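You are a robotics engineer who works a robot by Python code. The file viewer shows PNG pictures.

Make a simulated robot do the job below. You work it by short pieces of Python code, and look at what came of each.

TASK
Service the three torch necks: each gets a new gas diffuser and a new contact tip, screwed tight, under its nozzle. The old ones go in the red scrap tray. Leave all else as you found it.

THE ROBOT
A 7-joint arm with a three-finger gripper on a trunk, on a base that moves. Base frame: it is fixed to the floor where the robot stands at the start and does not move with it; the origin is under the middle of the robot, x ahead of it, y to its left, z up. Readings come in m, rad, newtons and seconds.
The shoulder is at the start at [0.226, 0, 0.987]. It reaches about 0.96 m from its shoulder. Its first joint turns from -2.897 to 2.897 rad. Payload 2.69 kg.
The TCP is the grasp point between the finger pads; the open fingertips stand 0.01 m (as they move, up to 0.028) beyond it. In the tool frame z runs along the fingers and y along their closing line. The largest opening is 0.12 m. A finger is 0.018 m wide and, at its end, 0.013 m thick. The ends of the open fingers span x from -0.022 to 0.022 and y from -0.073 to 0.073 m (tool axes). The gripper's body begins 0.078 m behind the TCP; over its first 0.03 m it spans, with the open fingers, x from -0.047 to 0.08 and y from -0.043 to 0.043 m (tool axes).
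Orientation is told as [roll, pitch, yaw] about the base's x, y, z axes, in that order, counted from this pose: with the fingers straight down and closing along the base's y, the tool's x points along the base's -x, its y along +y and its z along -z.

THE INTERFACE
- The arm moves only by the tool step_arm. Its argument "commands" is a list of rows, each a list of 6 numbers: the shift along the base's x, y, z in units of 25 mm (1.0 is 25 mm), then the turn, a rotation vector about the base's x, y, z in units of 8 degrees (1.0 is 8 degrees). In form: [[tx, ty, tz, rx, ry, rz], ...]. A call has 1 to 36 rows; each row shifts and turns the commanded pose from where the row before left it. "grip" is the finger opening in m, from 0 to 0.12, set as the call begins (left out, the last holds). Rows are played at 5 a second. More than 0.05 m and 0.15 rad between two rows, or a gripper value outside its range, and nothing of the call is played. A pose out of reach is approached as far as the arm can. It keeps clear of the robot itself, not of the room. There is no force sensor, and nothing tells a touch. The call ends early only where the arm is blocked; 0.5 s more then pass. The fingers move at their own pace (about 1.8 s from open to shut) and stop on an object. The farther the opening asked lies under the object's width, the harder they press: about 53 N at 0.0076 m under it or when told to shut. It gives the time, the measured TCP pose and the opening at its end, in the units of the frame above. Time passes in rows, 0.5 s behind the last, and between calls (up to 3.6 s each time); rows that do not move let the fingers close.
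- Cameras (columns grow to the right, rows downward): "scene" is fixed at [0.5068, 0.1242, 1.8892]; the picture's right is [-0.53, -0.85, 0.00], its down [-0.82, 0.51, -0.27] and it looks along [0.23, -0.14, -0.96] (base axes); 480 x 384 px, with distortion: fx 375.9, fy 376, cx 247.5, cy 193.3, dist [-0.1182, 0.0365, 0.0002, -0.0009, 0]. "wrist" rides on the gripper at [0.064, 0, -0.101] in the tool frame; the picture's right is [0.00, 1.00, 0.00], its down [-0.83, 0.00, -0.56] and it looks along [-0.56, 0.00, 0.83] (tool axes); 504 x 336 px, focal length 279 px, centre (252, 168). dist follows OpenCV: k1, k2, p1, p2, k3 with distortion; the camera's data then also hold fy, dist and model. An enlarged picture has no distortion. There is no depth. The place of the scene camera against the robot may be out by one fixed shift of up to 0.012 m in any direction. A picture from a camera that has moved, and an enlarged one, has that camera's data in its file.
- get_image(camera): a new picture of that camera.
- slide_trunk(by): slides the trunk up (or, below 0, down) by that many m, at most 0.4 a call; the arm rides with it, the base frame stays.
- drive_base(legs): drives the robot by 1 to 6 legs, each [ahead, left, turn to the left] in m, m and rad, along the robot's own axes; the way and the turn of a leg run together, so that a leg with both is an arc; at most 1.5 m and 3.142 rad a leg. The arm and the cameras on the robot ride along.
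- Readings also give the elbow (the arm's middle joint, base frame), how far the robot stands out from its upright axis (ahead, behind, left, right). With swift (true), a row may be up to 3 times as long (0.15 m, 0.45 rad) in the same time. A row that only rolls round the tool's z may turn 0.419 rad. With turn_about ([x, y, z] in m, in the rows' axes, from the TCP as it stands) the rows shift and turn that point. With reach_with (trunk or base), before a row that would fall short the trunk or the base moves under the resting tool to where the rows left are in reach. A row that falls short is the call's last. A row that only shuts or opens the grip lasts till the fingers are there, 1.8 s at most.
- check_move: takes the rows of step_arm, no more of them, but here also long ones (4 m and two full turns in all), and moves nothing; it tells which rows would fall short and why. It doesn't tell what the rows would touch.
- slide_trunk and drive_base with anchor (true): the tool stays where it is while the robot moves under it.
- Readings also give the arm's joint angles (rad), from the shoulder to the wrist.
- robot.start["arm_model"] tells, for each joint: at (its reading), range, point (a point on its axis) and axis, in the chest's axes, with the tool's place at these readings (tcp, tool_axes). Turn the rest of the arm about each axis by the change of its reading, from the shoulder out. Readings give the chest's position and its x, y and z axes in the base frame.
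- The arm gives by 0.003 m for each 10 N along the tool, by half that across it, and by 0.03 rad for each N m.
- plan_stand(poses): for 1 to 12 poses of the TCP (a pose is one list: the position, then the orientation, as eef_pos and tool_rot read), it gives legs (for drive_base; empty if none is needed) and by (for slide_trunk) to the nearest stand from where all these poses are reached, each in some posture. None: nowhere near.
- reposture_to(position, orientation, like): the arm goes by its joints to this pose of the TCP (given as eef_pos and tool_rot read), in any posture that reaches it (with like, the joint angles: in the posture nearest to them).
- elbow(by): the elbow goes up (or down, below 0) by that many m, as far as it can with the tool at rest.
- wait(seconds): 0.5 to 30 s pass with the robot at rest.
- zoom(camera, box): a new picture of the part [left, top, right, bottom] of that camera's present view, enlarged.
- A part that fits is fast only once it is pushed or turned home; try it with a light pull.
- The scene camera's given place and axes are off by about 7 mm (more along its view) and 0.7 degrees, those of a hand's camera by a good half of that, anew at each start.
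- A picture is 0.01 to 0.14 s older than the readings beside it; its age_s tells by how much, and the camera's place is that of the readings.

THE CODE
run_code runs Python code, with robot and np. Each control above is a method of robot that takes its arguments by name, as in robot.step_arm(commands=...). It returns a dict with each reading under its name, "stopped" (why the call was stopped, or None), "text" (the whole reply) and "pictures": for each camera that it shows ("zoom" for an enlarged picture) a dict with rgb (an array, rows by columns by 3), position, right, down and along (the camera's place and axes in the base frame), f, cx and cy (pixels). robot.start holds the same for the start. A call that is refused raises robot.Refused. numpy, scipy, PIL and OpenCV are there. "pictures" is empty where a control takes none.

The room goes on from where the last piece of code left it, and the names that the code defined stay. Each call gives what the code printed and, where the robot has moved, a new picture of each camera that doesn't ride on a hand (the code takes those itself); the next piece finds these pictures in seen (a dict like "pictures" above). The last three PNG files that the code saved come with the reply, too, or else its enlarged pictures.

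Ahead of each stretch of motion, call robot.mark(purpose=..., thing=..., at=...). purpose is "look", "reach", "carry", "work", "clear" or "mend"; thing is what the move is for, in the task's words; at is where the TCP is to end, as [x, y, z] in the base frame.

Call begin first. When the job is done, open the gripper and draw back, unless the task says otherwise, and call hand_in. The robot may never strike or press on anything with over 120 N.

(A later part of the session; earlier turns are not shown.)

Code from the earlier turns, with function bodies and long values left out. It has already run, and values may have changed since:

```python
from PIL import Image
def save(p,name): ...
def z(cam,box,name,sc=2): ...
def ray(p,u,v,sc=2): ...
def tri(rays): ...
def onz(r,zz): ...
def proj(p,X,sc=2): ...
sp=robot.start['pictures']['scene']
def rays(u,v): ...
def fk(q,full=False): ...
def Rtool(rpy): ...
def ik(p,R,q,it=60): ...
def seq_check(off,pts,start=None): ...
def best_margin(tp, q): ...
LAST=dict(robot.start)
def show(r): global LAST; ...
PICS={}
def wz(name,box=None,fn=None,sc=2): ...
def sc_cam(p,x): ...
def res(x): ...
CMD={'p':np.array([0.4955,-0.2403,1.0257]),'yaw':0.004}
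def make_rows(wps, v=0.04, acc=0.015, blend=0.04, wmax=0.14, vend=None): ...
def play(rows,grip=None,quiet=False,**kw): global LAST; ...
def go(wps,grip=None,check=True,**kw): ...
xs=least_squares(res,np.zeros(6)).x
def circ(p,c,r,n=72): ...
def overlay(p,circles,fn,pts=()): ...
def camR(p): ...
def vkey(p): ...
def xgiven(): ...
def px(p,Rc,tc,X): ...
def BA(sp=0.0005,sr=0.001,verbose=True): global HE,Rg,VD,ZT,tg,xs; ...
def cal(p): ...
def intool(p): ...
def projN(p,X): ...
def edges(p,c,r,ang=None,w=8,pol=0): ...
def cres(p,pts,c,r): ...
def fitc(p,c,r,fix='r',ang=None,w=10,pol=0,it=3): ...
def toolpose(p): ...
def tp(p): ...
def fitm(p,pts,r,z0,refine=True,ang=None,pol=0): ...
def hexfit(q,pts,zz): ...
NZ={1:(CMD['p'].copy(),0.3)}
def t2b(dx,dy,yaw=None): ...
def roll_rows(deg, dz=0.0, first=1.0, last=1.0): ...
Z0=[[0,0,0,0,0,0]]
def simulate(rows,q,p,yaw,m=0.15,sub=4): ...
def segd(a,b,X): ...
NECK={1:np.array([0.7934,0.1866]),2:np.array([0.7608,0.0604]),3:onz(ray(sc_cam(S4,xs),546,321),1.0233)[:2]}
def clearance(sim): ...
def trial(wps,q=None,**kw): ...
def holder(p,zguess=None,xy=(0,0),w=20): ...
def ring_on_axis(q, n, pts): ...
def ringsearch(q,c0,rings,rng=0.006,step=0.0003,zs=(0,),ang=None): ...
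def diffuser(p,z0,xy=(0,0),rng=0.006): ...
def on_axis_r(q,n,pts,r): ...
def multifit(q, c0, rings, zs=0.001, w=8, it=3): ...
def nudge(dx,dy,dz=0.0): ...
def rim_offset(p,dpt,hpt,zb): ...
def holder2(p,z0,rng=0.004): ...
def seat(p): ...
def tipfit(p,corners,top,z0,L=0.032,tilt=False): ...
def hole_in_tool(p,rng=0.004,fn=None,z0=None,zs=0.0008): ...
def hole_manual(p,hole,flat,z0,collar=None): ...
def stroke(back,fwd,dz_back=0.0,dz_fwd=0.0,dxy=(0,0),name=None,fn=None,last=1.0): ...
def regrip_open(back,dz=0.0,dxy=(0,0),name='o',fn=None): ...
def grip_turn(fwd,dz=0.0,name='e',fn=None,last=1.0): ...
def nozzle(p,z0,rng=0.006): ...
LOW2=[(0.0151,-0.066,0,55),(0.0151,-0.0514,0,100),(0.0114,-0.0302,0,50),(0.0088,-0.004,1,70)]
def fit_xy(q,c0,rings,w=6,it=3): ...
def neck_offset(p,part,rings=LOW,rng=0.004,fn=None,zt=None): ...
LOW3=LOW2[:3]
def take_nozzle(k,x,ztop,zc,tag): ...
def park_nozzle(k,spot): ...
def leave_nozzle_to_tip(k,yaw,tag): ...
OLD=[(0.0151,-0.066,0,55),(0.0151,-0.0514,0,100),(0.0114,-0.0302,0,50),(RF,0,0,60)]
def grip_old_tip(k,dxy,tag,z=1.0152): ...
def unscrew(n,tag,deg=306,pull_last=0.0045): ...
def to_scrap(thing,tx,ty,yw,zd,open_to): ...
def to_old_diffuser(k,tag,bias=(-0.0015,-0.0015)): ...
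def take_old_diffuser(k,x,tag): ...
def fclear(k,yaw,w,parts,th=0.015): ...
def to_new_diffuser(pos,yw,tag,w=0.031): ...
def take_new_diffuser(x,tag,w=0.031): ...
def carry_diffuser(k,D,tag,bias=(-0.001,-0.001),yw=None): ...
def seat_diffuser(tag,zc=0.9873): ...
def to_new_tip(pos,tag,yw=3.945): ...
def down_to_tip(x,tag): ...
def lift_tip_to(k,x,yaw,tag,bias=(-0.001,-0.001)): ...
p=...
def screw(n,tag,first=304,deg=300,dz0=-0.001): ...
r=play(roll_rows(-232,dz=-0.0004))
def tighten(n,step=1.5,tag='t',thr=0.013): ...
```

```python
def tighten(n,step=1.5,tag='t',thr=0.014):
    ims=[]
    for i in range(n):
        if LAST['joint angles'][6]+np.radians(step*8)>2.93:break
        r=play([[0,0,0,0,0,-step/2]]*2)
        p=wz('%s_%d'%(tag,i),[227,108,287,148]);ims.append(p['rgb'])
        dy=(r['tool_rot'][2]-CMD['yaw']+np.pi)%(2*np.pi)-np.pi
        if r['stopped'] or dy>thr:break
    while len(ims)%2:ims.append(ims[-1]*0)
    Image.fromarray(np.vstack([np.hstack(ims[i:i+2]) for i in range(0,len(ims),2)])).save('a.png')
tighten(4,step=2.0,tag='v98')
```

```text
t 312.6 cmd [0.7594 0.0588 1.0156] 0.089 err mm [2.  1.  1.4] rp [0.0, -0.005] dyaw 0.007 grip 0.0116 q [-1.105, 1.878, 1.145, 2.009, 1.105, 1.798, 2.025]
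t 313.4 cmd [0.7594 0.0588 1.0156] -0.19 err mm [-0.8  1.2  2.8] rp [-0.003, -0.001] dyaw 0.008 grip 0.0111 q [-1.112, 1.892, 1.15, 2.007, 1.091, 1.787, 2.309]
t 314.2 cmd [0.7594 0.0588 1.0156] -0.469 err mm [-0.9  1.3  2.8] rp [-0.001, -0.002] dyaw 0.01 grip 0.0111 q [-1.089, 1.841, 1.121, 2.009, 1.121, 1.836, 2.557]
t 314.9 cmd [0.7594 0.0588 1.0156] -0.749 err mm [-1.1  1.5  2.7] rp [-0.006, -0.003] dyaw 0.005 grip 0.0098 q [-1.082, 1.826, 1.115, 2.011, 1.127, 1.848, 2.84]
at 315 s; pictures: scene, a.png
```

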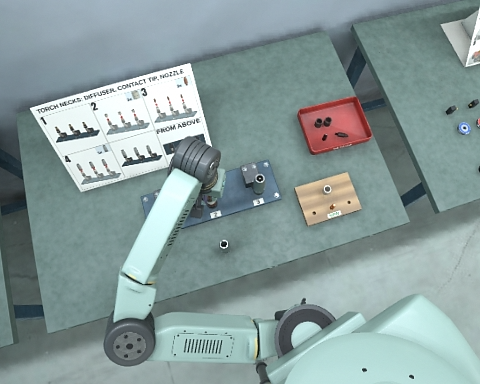

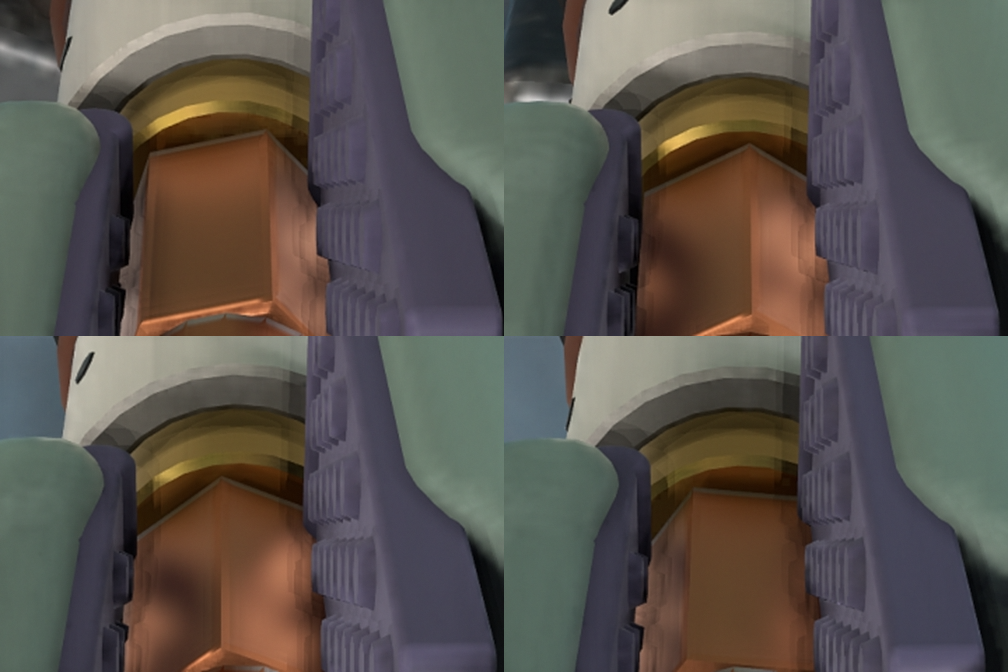

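```python
for deg in (14,12,10,8):
    rows=[[0,0,0,0,0,-deg/16]]*2;t=robot.check_move(commands=rows)['text'];print(deg,t)
    if 'every row' in t:break
if 'every row' in t:
    r=play(rows);p=wz('v99',[227,108,287,148],'a.png')
```

```text
14 every row is in reach
t 315.7 cmd [0.7594 0.0588 1.0156] -0.993 err mm [-1.9  1.2  2.1] rp [-0.003, -0.002] dyaw 0.017 grip 0.0098 q [-0.998, 1.676, 1.023, 2.011, 1.211, 2.007, 2.998]
at 316 s; pictures: scene, a.png
```

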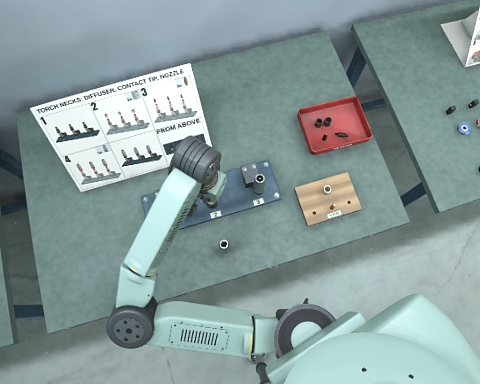

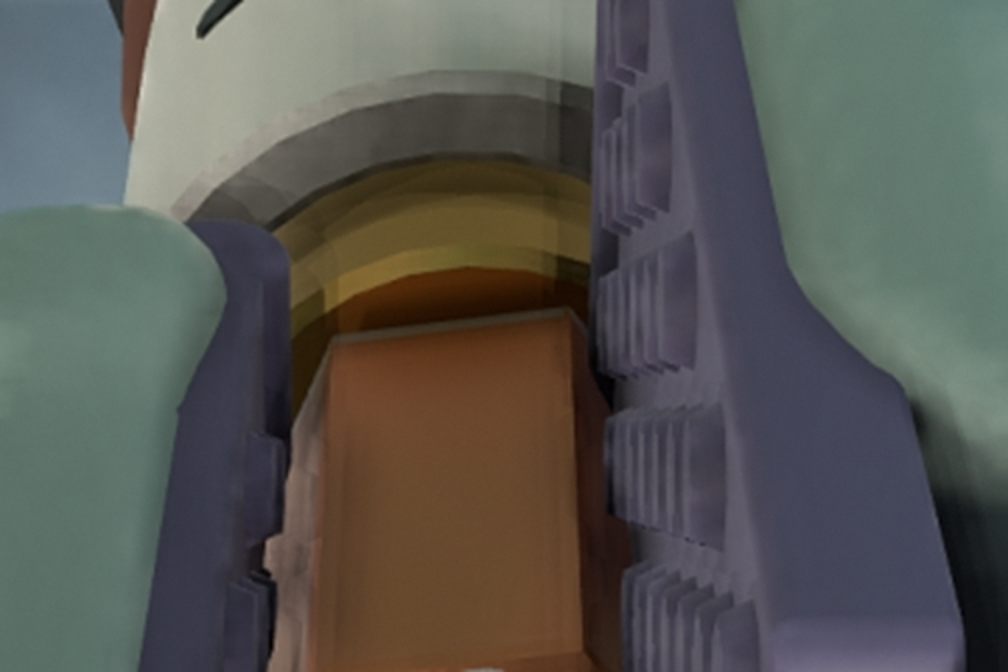

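```python
def to_parked(k,tag,yw):
    robot.mark(purpose='clear',thing='new contact tip',at=list(CMD['p']+[0,0,0.05]))
    r=play(Z0,grip=0.046,quiet=True)
    p=wz(tag+'z',[222,108,282,148],'b.png')
    sp_=NZ[k][0]
    u=proj(sc_cam(sp,xs),[sp_[0],sp_[1],0.902],sc=1)
    S=z('scene',[int(u[0])-25,int(u[1])-20,int(u[0])+25,int(u[1])+20],'c.png');qs=sc_cam(S,xs)
    c=ringsearch(qs,np.array([sp_[0],sp_[1],0.902]),[(0.0109,0,-1),(0.00885,0,1)],rng=0.01,step=0.0005);f=fitc(qs,c,0.0109,'xy',w=5,pol=-1);print(f,sp_)
    if f[2]>0.1 or np.linalg.norm(f[0][:2]-sp_[:2])>0.005:return None
    c=CMD['p'].copy();y0=CMD['yaw']
    robot.mark(purpose='reach',thing='nozzle of torch neck %d'%k,at=[sp_[0],sp_[1],0.862])
    wps=[[c[0],c[1],1.068,y0+0.25*(yw-y0)],[sp_[0],sp_[1],1.068,y0+0.8*(yw-y0)],[sp_[0],sp_[1],0.94,yw]]
    r=go(wps,blend=[0.016,0.05],vend=0.008)
    if r is None:return None
    p=wz(tag+'n',[192,80,312,160],'a.png');print(tp(p))
    x,e=nozzle(p,toolpose(p)[0][2]-0.902);print(x,e);return x
x=to_parked(2,'v100',-0.245)
```

```text
(array([0.6539, 0.0887, 0.902 ]), 0.0109, 0.037) [0.6543 0.0879 0.861 ]
t 319.3 cmd [0.6543 0.0879 0.94  ] -0.245 err mm [-0.4 -0.7 -0.7] rp [-0.003, 0.003] dyaw 0.006 grip 0.0453 q [-1.398, 1.787, 1.147, 2.419, 1.105, 1.676, 2.293]
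(array([0.6548, 0.088 , 0.9389]), array([-0.0012,  0.0041, -0.2392]))
[0.0004 0.0005 0.0385] 0.03
at 319 s; pictures: scene, b.png, c.png, a.png
```

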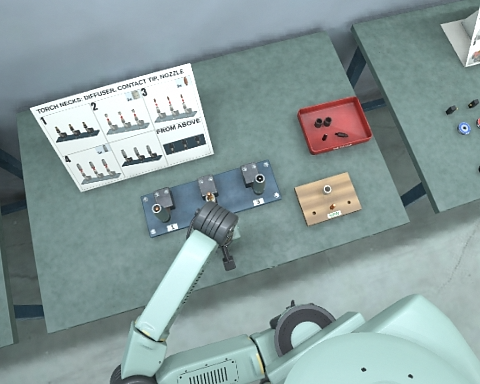

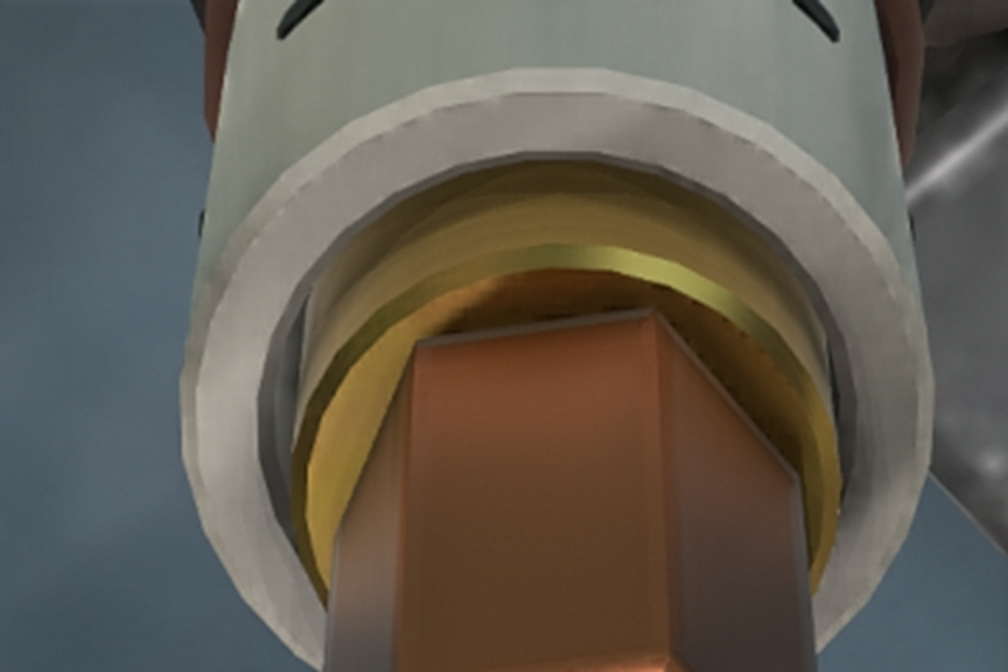

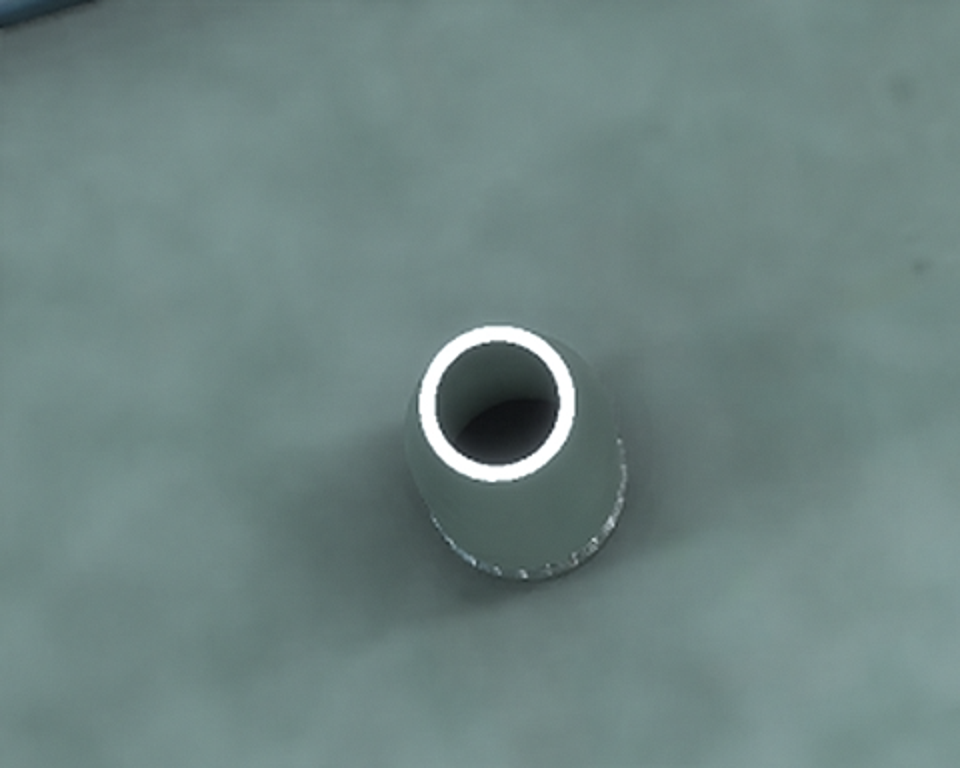

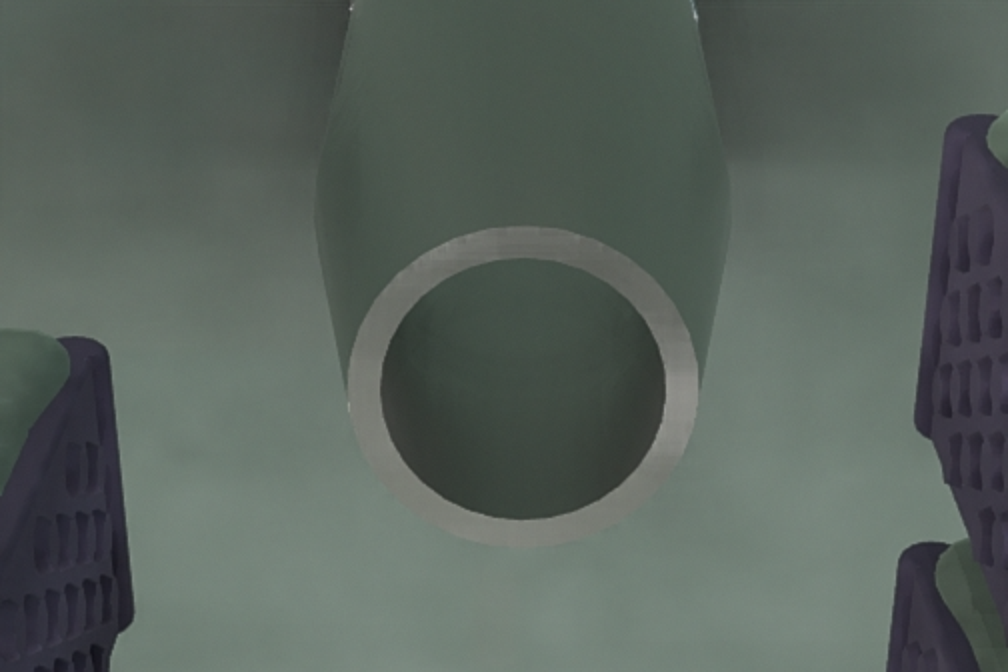

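```python
def nozzle_to_neck(k,x,tag,bias=(-0.001,-0.001)):
    c=CMD['p'].copy();yw=CMD['yaw'];n=NECK[k]+bias
    robot.mark(purpose='carry',thing='nozzle of torch neck %d'%k,at=[n[0],n[1],1.034])
    wps=[[c[0],c[1],1.082,yw],[n[0],n[1],1.082,yw],[n[0],n[1],1.068,yw]]
    r=go(wps,blend=[0.045,0.012],vend=0.006)
    p=wz(tag+'h',[207,45,297,105]);NOZ=[x[0],x[1],x[2]+0.084]
    off,e=neck_offset(p,NOZ,rings=LOW2,fn='b.png');print(off,e)
    if e>0.12 or np.hypot(*off[:2])>0.0038:return NOZ,None
    c=CMD['p']+[off[0]*0.6,off[1]*0.6,0]
    r=go([[c[0],c[1],1.055,yw],[c[0],c[1],1.031,yw]],v=0.014,acc=0.006,vend=0.003)
    p=wz(tag+'l',[207,58,297,118]);off,e=neck_offset(p,NOZ,rings=LOW3,fn='a.png');print(off,e)
    return NOZ,off
x=take_nozzle(2,x,0.902,0.862,'v101')
if x is not None: NOZ,off=nozzle_to_neck(2,x,'v102')
```

```text
t 320.7 cmd [0.6536 0.0882 0.862 ] -0.245 err mm [-2.  -0.9  0.1] rp [-0.003, 0.003] dyaw 0.006 grip 0.0453 q [-1.401, 1.702, 1.365, 2.506, 1.323, 1.588, 2.264]
 open [-0.0016  0.0011 -0.0391] 0.022
t 322.3 cmd [0.6544 0.0886 0.862 ] -0.245 err mm [-1.1  0.1  1.4] rp [-0.003, 0.003] dyaw 0.006 grip 0.0288 q [-1.405, 1.712, 1.368, 2.505, 1.321, 1.576, 2.271]
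 held [-0.0014  0.0004 -0.0391] 0.021 (array([0.6529, 0.0875, 0.8632]), array([-0.0014,  0.003 , -0.24  ]))
t 324.9 cmd [0.7598 0.0594 1.068 ] -0.245 err mm [-2.2  0.4  2. ] rp [0.003, -0.001] dyaw 0.004 grip 0.0288 q [-1.122, 2.007, 1.103, 1.909, 0.988, 1.817, 2.417]
[ 0.0006  0.0006 -0.039 ] 0.198
at 325 s; pictures: scene, b.png
```

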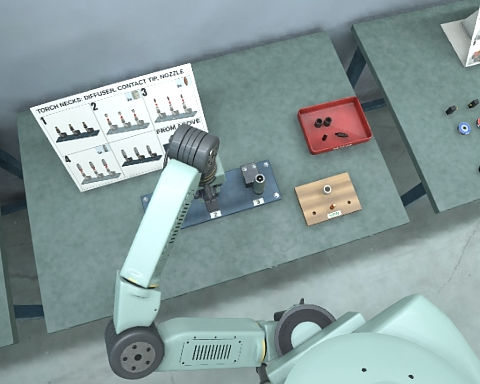

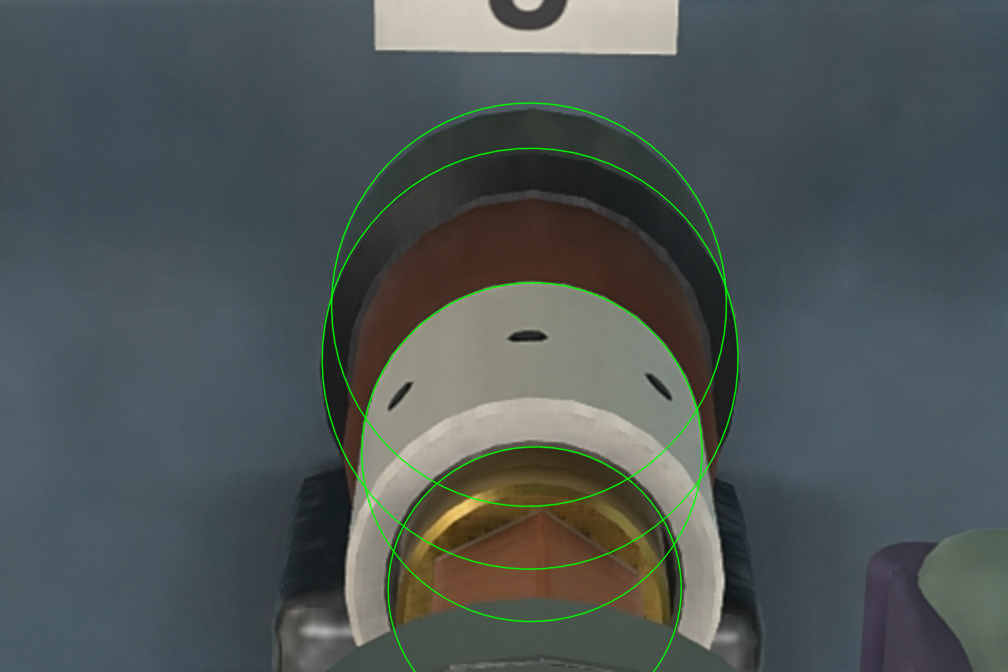

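```python
yw=CMD['yaw'];c=CMD['p']+[0.0004,0.0003,0]
r=go([[c[0],c[1],1.055,yw],[c[0],c[1],1.031,yw]],v=0.014,acc=0.006,vend=0.003)
p=wz('v103',[207,58,297,118]);off,e=neck_offset(p,NOZ,rings=LOW2[:2],fn='a.png');print(off,e,NOZ)
```

```text
t 326.3 cmd [0.7602 0.0597 1.031 ] -0.245 err mm [-0.9 -0.3 -0.3] rp [0.003, -0.001] dyaw 0.004 grip 0.0288 q [-1.129, 1.955, 1.155, 1.984, 1.045, 1.763, 2.396]
[0.0003 0.0001 0.0007] 0.061 [np.float64(-0.0013511784323382203), np.float64(0.00044277210598565), np.float64(0.04489295424969178)]
at 326 s; pictures: scene, a.png
```

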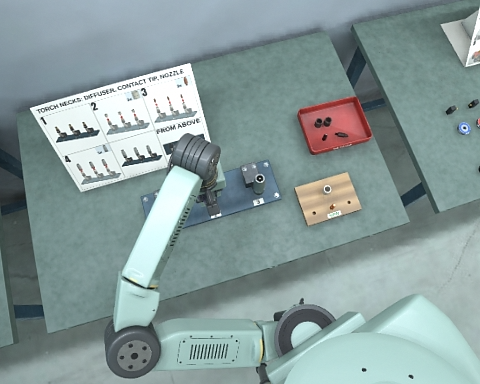

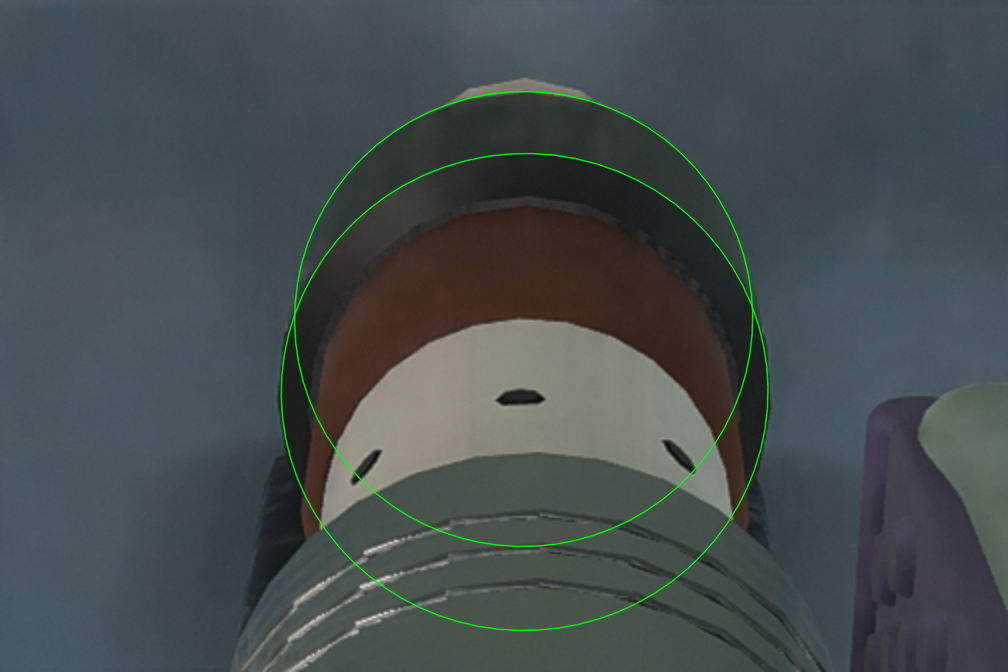

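```python
def press_nozzle(k,NOZ,off,tag):
    zh=1.023+NOZ[2]-0.084
    robot.mark(purpose='work',thing='nozzle of torch neck %d'%k,at=[CMD['p'][0],CMD['p'][1],zh])
    def zerr(r,p):return (r['eef_pos'][2]+toolpose(p)[0][2])/2-CMD['p'][2]
    dz=(zh+0.0195-CMD['p'][2])/0.025;f=np.array([0.05,0.09,0.16,0.23,0.23,0.16,0.08])
    rows=[[0,0,dz*a,0,0,0] for a in f];rows[0][0],rows[0][1]=off[0]*0.7/0.025,off[1]*0.7/0.025
    r=play(rows);p=wz(tag+'a',[207,64,297,124]);off,e=neck_offset(p,NOZ,rings=LOW2[:2],fn='a.png');print(off,e)
    if zerr(r,p)>0.0035 or np.hypot(*off[:2])>0.0015:return False
    r=play([[off[0]*0.6/0.025,off[1]*0.6/0.025,-0.12,0,0,0],[0,0,-0.16,0,0,0],[0,0,-0.16,0,0,0]]);p=wz(tag+'b',[207,70,297,130],'a.png')
    if zerr(r,p)>0.0055:return False
    dz=(zh-0.007-CMD['p'][2])/0.025
    r=play([[0,0,dz*a,0,0,0] for a in (0.32,0.32,0.23,0.13)]);p=wz(tag+'c',[207,70,297,130],'a.png');z1=CMD['p'][2]+zerr(r,p)
    print('pressed at',z1,'home',zh)
    if z1>zh+0.0018:return False
    r=play([[0,0,0.18,0,0,0],[0,0,0.14,0,0,0],[0,0,0,0,0,0]]);p=wz(tag+'d',[207,70,297,130],'b.png');print('pulled at',CMD['p'][2]+zerr(r,p))
    p=wz(tag+'e',[192,200,312,280],'c.png');print(nozzle(p,NOZ[2]-0.084,rng=0.002))
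    return True
print(press_nozzle(2,NOZ,off,'v104'))
```

```text
t 327.9 cmd [0.7604 0.0598 1.0034] -0.245 err mm [-1.5  0.   0.6] rp [0.003, -0.001] dyaw 0.004 grip 0.0288 q [-1.136, 1.932, 1.199, 2.03, 1.08, 1.719, 2.388]
[0.0001 0.0004 0.0271] 0.055
t 328.9 cmd [0.7605 0.06   0.9924] -0.245 err mm [-1.9 -0.5  2.3] rp [0.0, 0.004] dyaw 0.006 grip 0.0288 q [-1.136, 1.918, 1.218, 2.042, 1.094, 1.709, 2.384]
t 329.9 cmd [0.7605 0.06   0.9769] -0.245 err mm [-1.1 -0.3  7.3] rp [0.001, -0.002] dyaw 0.006 grip 0.0288 q [-1.134, 1.904, 1.236, 2.059, 1.119, 1.693, 2.377]
pressed at 0.9841258240122104 home 0.9838929542496918
t 330.6 cmd [0.7605 0.06   0.9849] -0.245 err mm [-1.  -0.2 -0.7] rp [-0.001, 0.003] dyaw 0.004 grip 0.0288 q [-1.138, 1.904, 1.232, 2.059, 1.114, 1.695, 2.379]
pulled at 0.9842705589194716
(array([-0.0025,  0.0007, -0.0388]), 0.033)
True
at 331 s; pictures: scene, a.png, b.png, c.png
```

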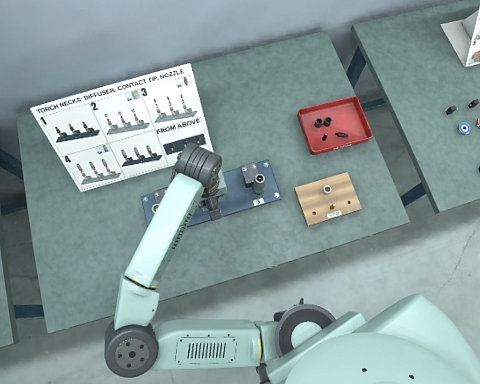

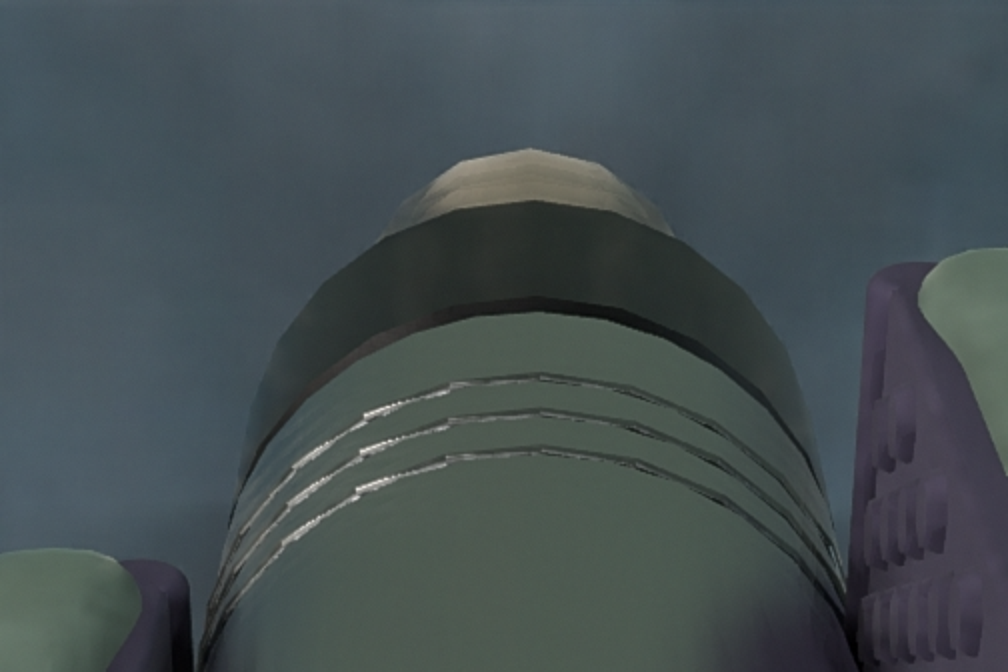

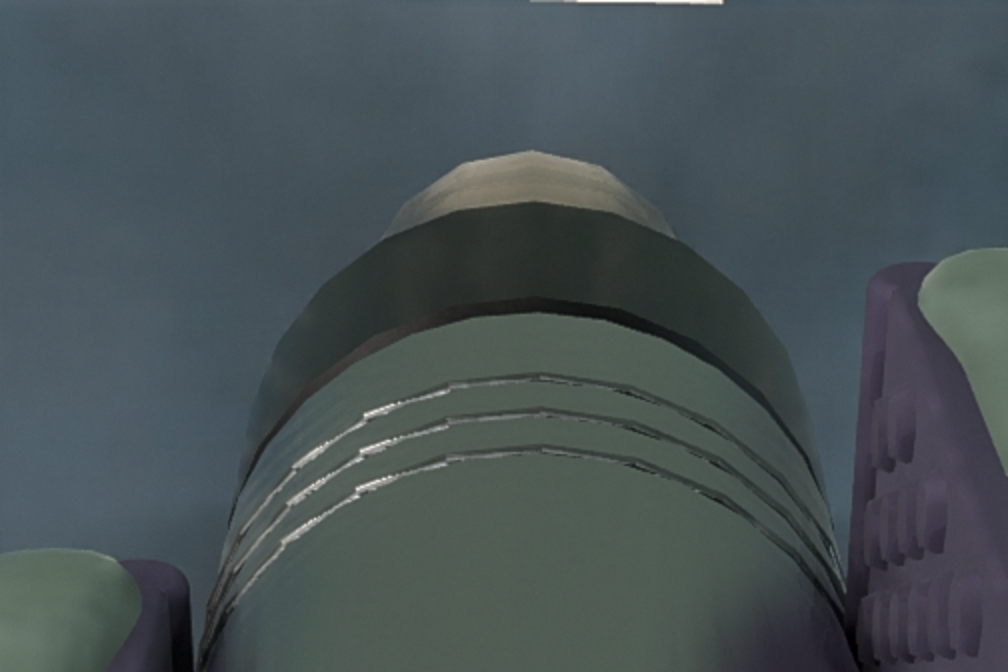

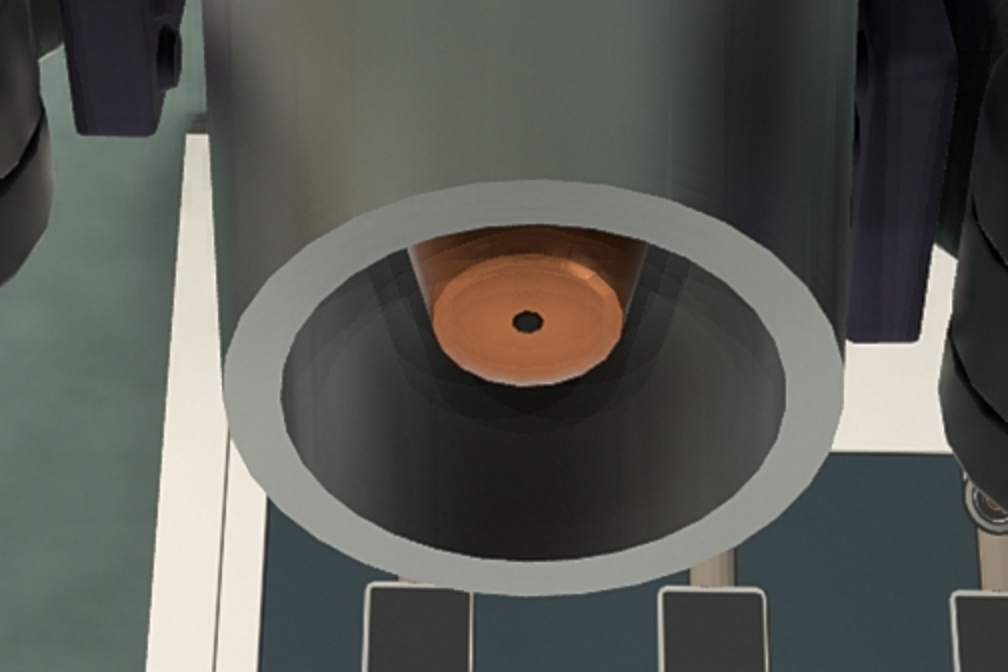

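```python
robot.mark(purpose='clear',thing='nozzle of torch neck 2',at=[CMD['p'][0],CMD['p'][1],1.07])
r=play([[0,0,-0.04,0,0,0],[0,0,0,0,0,0]],grip=0.048,quiet=True)
p=wz('v105t',[192,200,312,280],'b.png');print(nozzle(p,-0.039,rng=0.004))
n=NECK[3];c=CMD['p']
robot.mark(purpose='reach',thing='nozzle of torch neck 3',at=[n[0],n[1],1.06])
wps=[[c[0],c[1],1.078,-0.245],[n[0],n[1],1.078,-0.77],[n[0],n[1],1.06,-0.77]]
trial(wps,blend=[0.02,0.018])
r=go(wps,blend=[0.02,0.018],vend=0.005)
p=wz('v105n',[192,85,312,165],'a.png');print(tp(p))
x,e=nozzle(p,toolpose(p)[0][2]-1.023);print(x,e)
```

```text
(array([-0.0001, -0.0005, -0.0395]), 0.035)
8 [-0.81  2.    1.1   1.96  0.98  1.8   2.59] elbow [0.615 0.262 1.195] clear (np.float64(0.209), 2, 4, array([0.76 , 0.06 , 0.999]))
t 333.6 cmd [ 0.7283 -0.0659  1.06  ] -0.77 err mm [-2.5  0.  -1. ] rp [-0.003, 0.0] dyaw 0.004 grip 0.0476 q [-0.794, 1.965, 1.08, 1.969, 1.0, 1.824, 2.56]
(array([ 0.7271, -0.0667,  1.058 ]), array([-0.0004,  0.0005, -0.7656]))
[-0.0005  0.0006  0.0354] 0.002
at 334 s; pictures: scene, b.png, a.png
```

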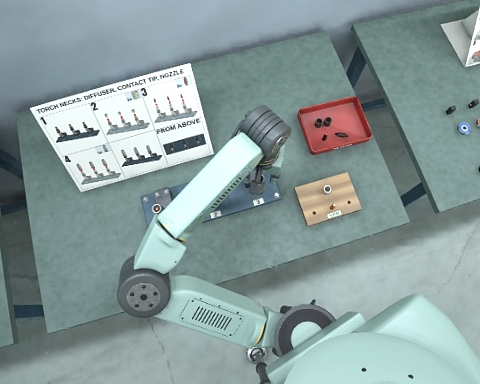

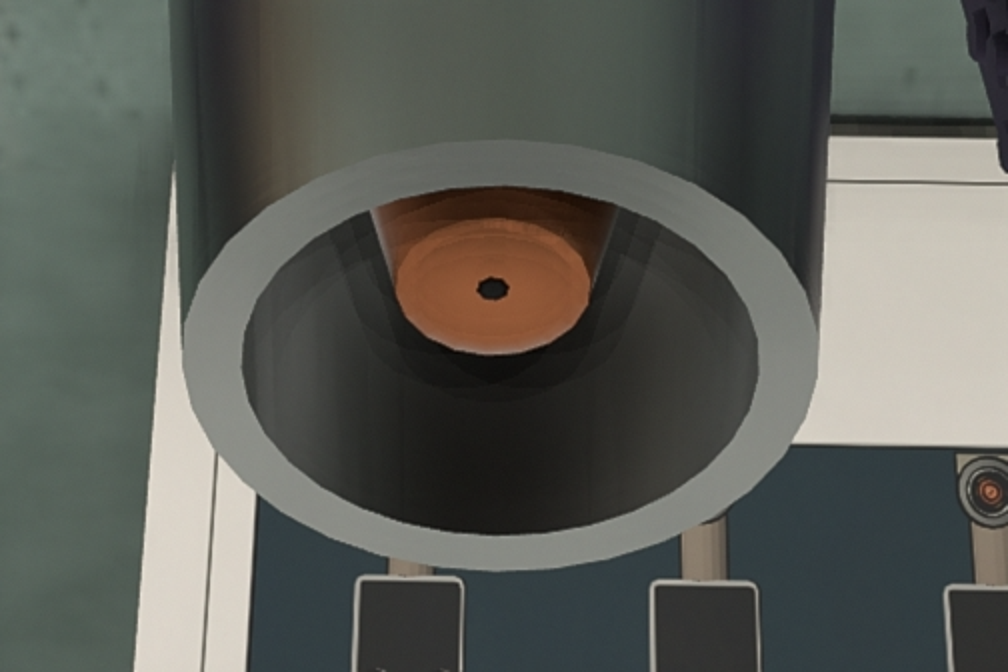

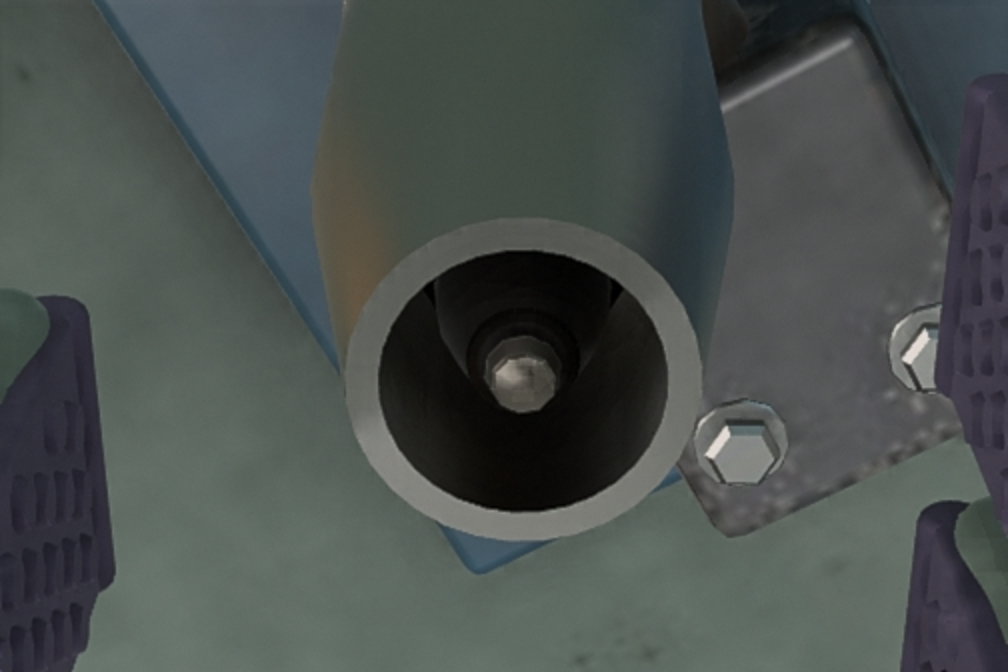

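```python
qt=intool(PICS['v105t']);print('nozzle 2, tip if concentric',proj(qt,[-0.0001,-0.0005,-0.0395+0.0048]))
x=take_nozzle(3,x,1.023,0.9845,'v106')
if x is not None:
    c=CMD['p'];robot.mark(purpose='work',thing='nozzle of torch neck 3',at=[c[0],c[1],1.078])
    r=play([[0,0,0.1,0,0,0],[0,0,0.2,0,0,0],[0,0,0.3,0,0,0],[0,0,0.5,0,0,0],[0,0,0.8,0,0,0],[0,0,0.9,0,0,0],[0,0,0.65,0,0,0],[0,0,0.35,0,0,0]])
    p=wz('v107t',[192,200,312,280]);print(nozzle(p,x[2],rng=0.003))
    p=wz('v107n',[207,45,297,105],'a.png');print(tp(p))
    for s_ in ([0.657,0.03],[0.645,-0.10]):
        wps=[[s_[0],s_[1],CMD['p'][2],-0.77],[s_[0],s_[1],0.861,-0.77]];trial(wps,blend=0.05);print(robot.check_move(commands=make_rows(wps,blend=0.05))['text'])
```

```text
nozzle 2, tip if concentric [499.9206 267.0416]
t 335.1 cmd [ 0.7283 -0.0657  0.9845] -0.77 err mm [-1.6 -0.9  0.1] rp [-0.001, -0.001] dyaw 0.006 grip 0.0476 q [-0.806, 1.868, 1.194, 2.1, 1.121, 1.726, 2.524]
 open [ 0.      0.0002 -0.0394] 0.018
t 336.7 cmd [ 0.7277 -0.0655  0.9845] -0.77 err mm [-1.1  1.  -0.8] rp [-0.003, -0.003] dyaw 0.004 grip 0.0289 q [-0.81, 1.864, 1.192, 2.103, 1.119, 1.726, 2.525]
 held [-0.0012  0.0003 -0.0394] 0.02 (array([ 0.7264, -0.066 ,  0.9842]), array([-0.0032,  0.0006, -0.7675]))
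t 338.8 cmd [ 0.7277 -0.0655  1.0795] -0.77 err mm [-1.  -0.  -0.6] rp [-0.002, -0.001] dyaw 0.006 grip 0.0289 q [-0.787, 1.991, 1.054, 1.925, 0.972, 1.855, 2.571]
(array([-0.0012,  0.0004, -0.0394]), 0.02)
(array([ 0.7281, -0.0655,  1.0788]), array([-0.001 ,  0.0012, -0.7623]))
10 [-1.19  1.67  1.36  2.5   1.35  1.61  2.59] elbow [0.536 0.37  1.073] clear (np.float64(0.13), 2, 4, array([0.657, 0.03 , 0.861]))
every row is in reach
10 [-0.74  1.83  1.44  2.42  1.3   1.46  2.23] elbow [0.65  0.26  1.128] clear (np.float64(0.111), 3, 4, array([ 0.645, -0.1  ,  0.861]))
every row is in reach
at 339 s; pictures: scene, a.png
```

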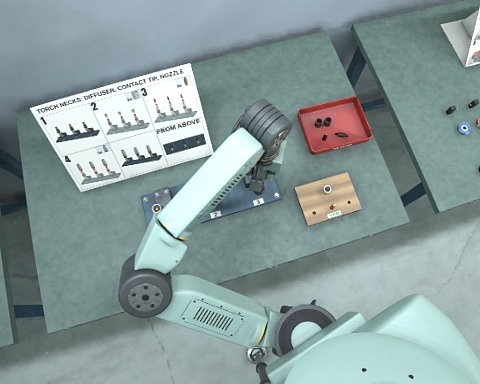

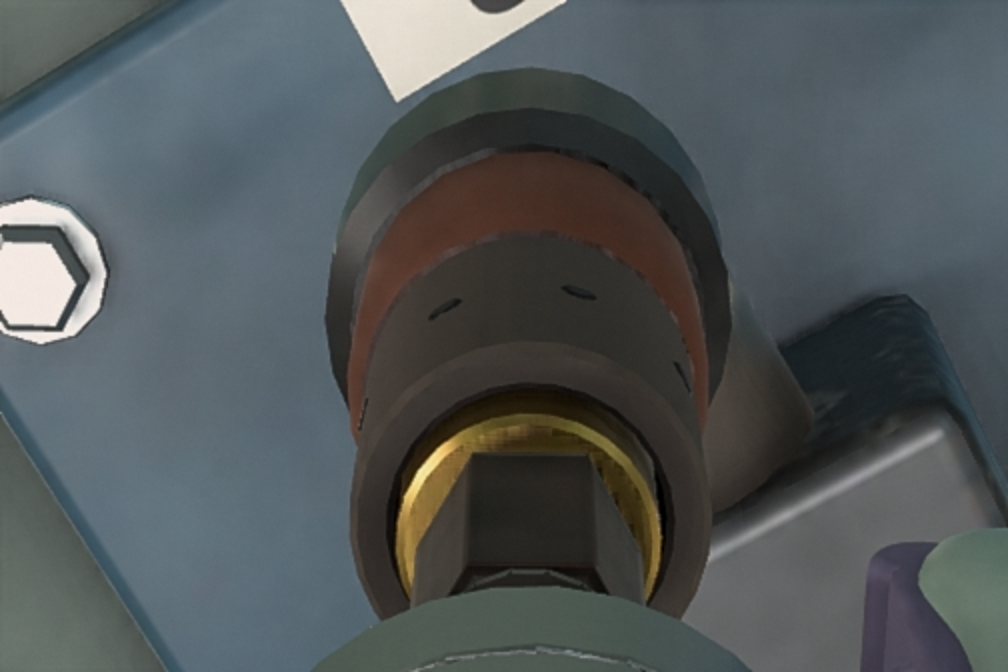

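```python
r=park_nozzle(3,[0.657,0.03])
if not r['stopped'] and r['eef_pos'][2]<0.866:
    p=leave_nozzle_to_tip(3,-0.77,'v108')
    if p is not None:
        p=wz('v108m',[207,55,297,115]);print(neck_offset(p,[-0.0005,0.0004,0.0295],rings=OLD,fn='a.png'))
```

```text
10 [-1.19  1.67  1.36  2.5   1.35  1.61  2.59] elbow [0.536 0.37  1.073] clear (np.float64(0.13), 2, 4, array([0.657, 0.03 , 0.861]))
t 341.5 cmd [0.657 0.03  0.861] -0.77 err mm [-0.8 -1.1  1.4] rp [-0.003, -0.004] dyaw 0.005 grip 0.0289 q [-1.187, 1.66, 1.365, 2.506, 1.351, 1.618, 2.576]
(array([0.6563, 0.0289, 0.8615]), array([-0.0017, -0.0006, -0.7661]))
t 342.3 cmd [0.657 0.03  0.861] -0.77 err mm [-2.2  0.   0. ] rp [-0.004, -0.004] dyaw 0.005 grip 0.0456 q [-1.187, 1.658, 1.367, 2.506, 1.353, 1.618, 2.578]
 standing [-0.0013  0.0003 -0.0406] 0.02
t 345.0 cmd [ 0.7283 -0.0669  1.052 ] -0.77 err mm [-0.5  0.8 -0.4] rp [0.0, 0.0] dyaw 0.006 grip 0.0456 q [-0.796, 1.955, 1.091, 1.981, 1.011, 1.815, 2.559]
(array([ 0.7272, -0.0654,  1.0507]), array([-0.0014,  0.0008, -0.7638]))
(array([-0.0009, -0.0003, -0.0355]), 0.064)
at 345 s; pictures: scene, a.png
```

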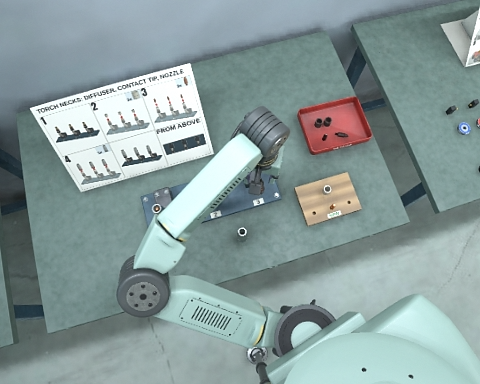

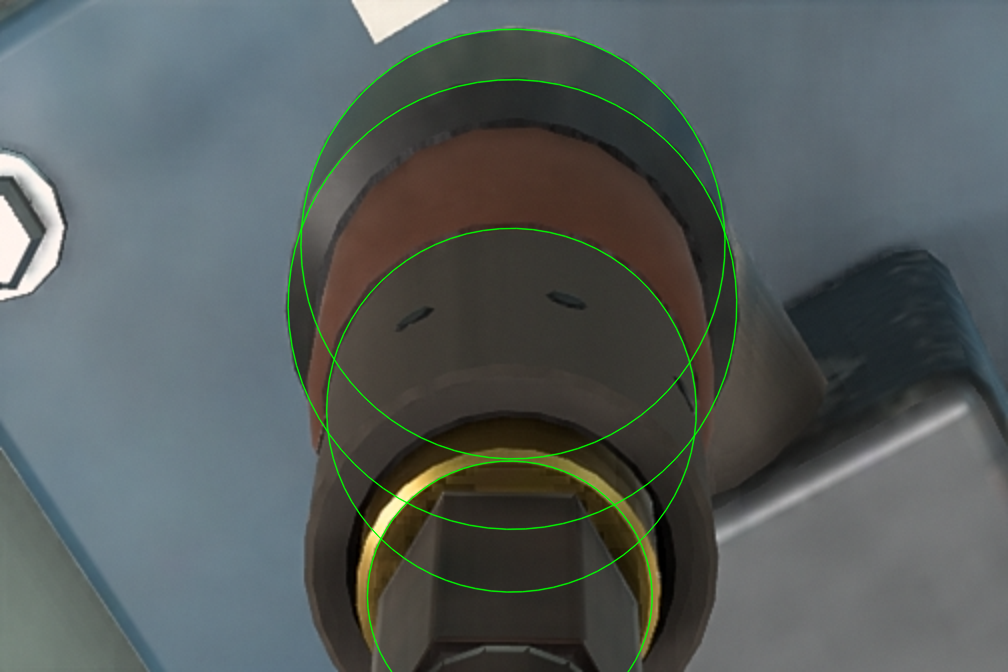

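```python
import inspect
off=grip_old_tip(3,np.array([-0.0005,-0.0002]),'ot3')
```

```text
t 346.4 cmd [ 0.7278 -0.0671  1.0152] -0.77 err mm [-0.6  0.8  0.1] rp [-0.002, 0.0] dyaw 0.006 grip 0.0259 q [-0.805, 1.906, 1.141, 2.051, 1.065, 1.768, 2.539]
(array([ 0.728 , -0.0664,  1.0164]), array([-0.0025, -0.0012, -0.7637]))
[ 0.0005 -0.0009 -0.0001] 0.072
at 346 s; pictures: scene, a.png
```

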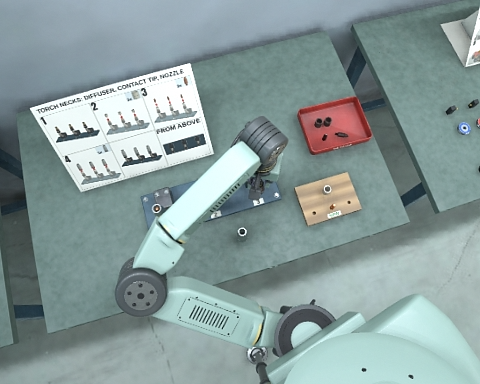

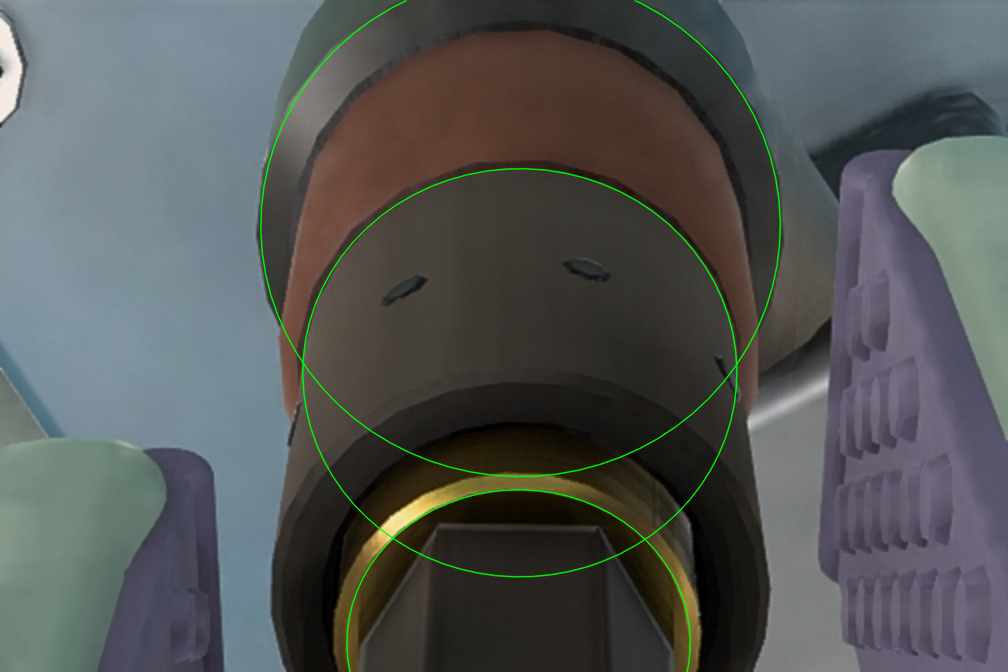

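```python
robot.mark(purpose='work',thing='old contact tip of torch neck 3',at=[float(CMD['p'][0]),float(CMD['p'][1]),1.0152])
r=play([[off[0]*0.6/0.025,off[1]*0.6/0.025,0,0,0,0]]+Z0*2,grip=0.0)
rows=[[0,0,0.04,0,0,0.75],[0,0,0,0,0,1.25]]+[[0,0,0,0,0,2.87]]*12+[[0,0,0,0,0,1.06]]
print(robot.check_move(commands=rows)['text'])
p=wz('ot3c',[207,94,297,154],'a.png')
```

```text
t 348.0 cmd [ 0.7281 -0.0677  1.0152] -0.77 err mm [-2.7  2.2  3. ] rp [0.0, 0.003] dyaw 0.003 grip 0.0095 q [-0.801, 1.909, 1.141, 2.046, 1.059, 1.772, 2.539]
every row is in reach
at 348 s; pictures: scene, a.png
```

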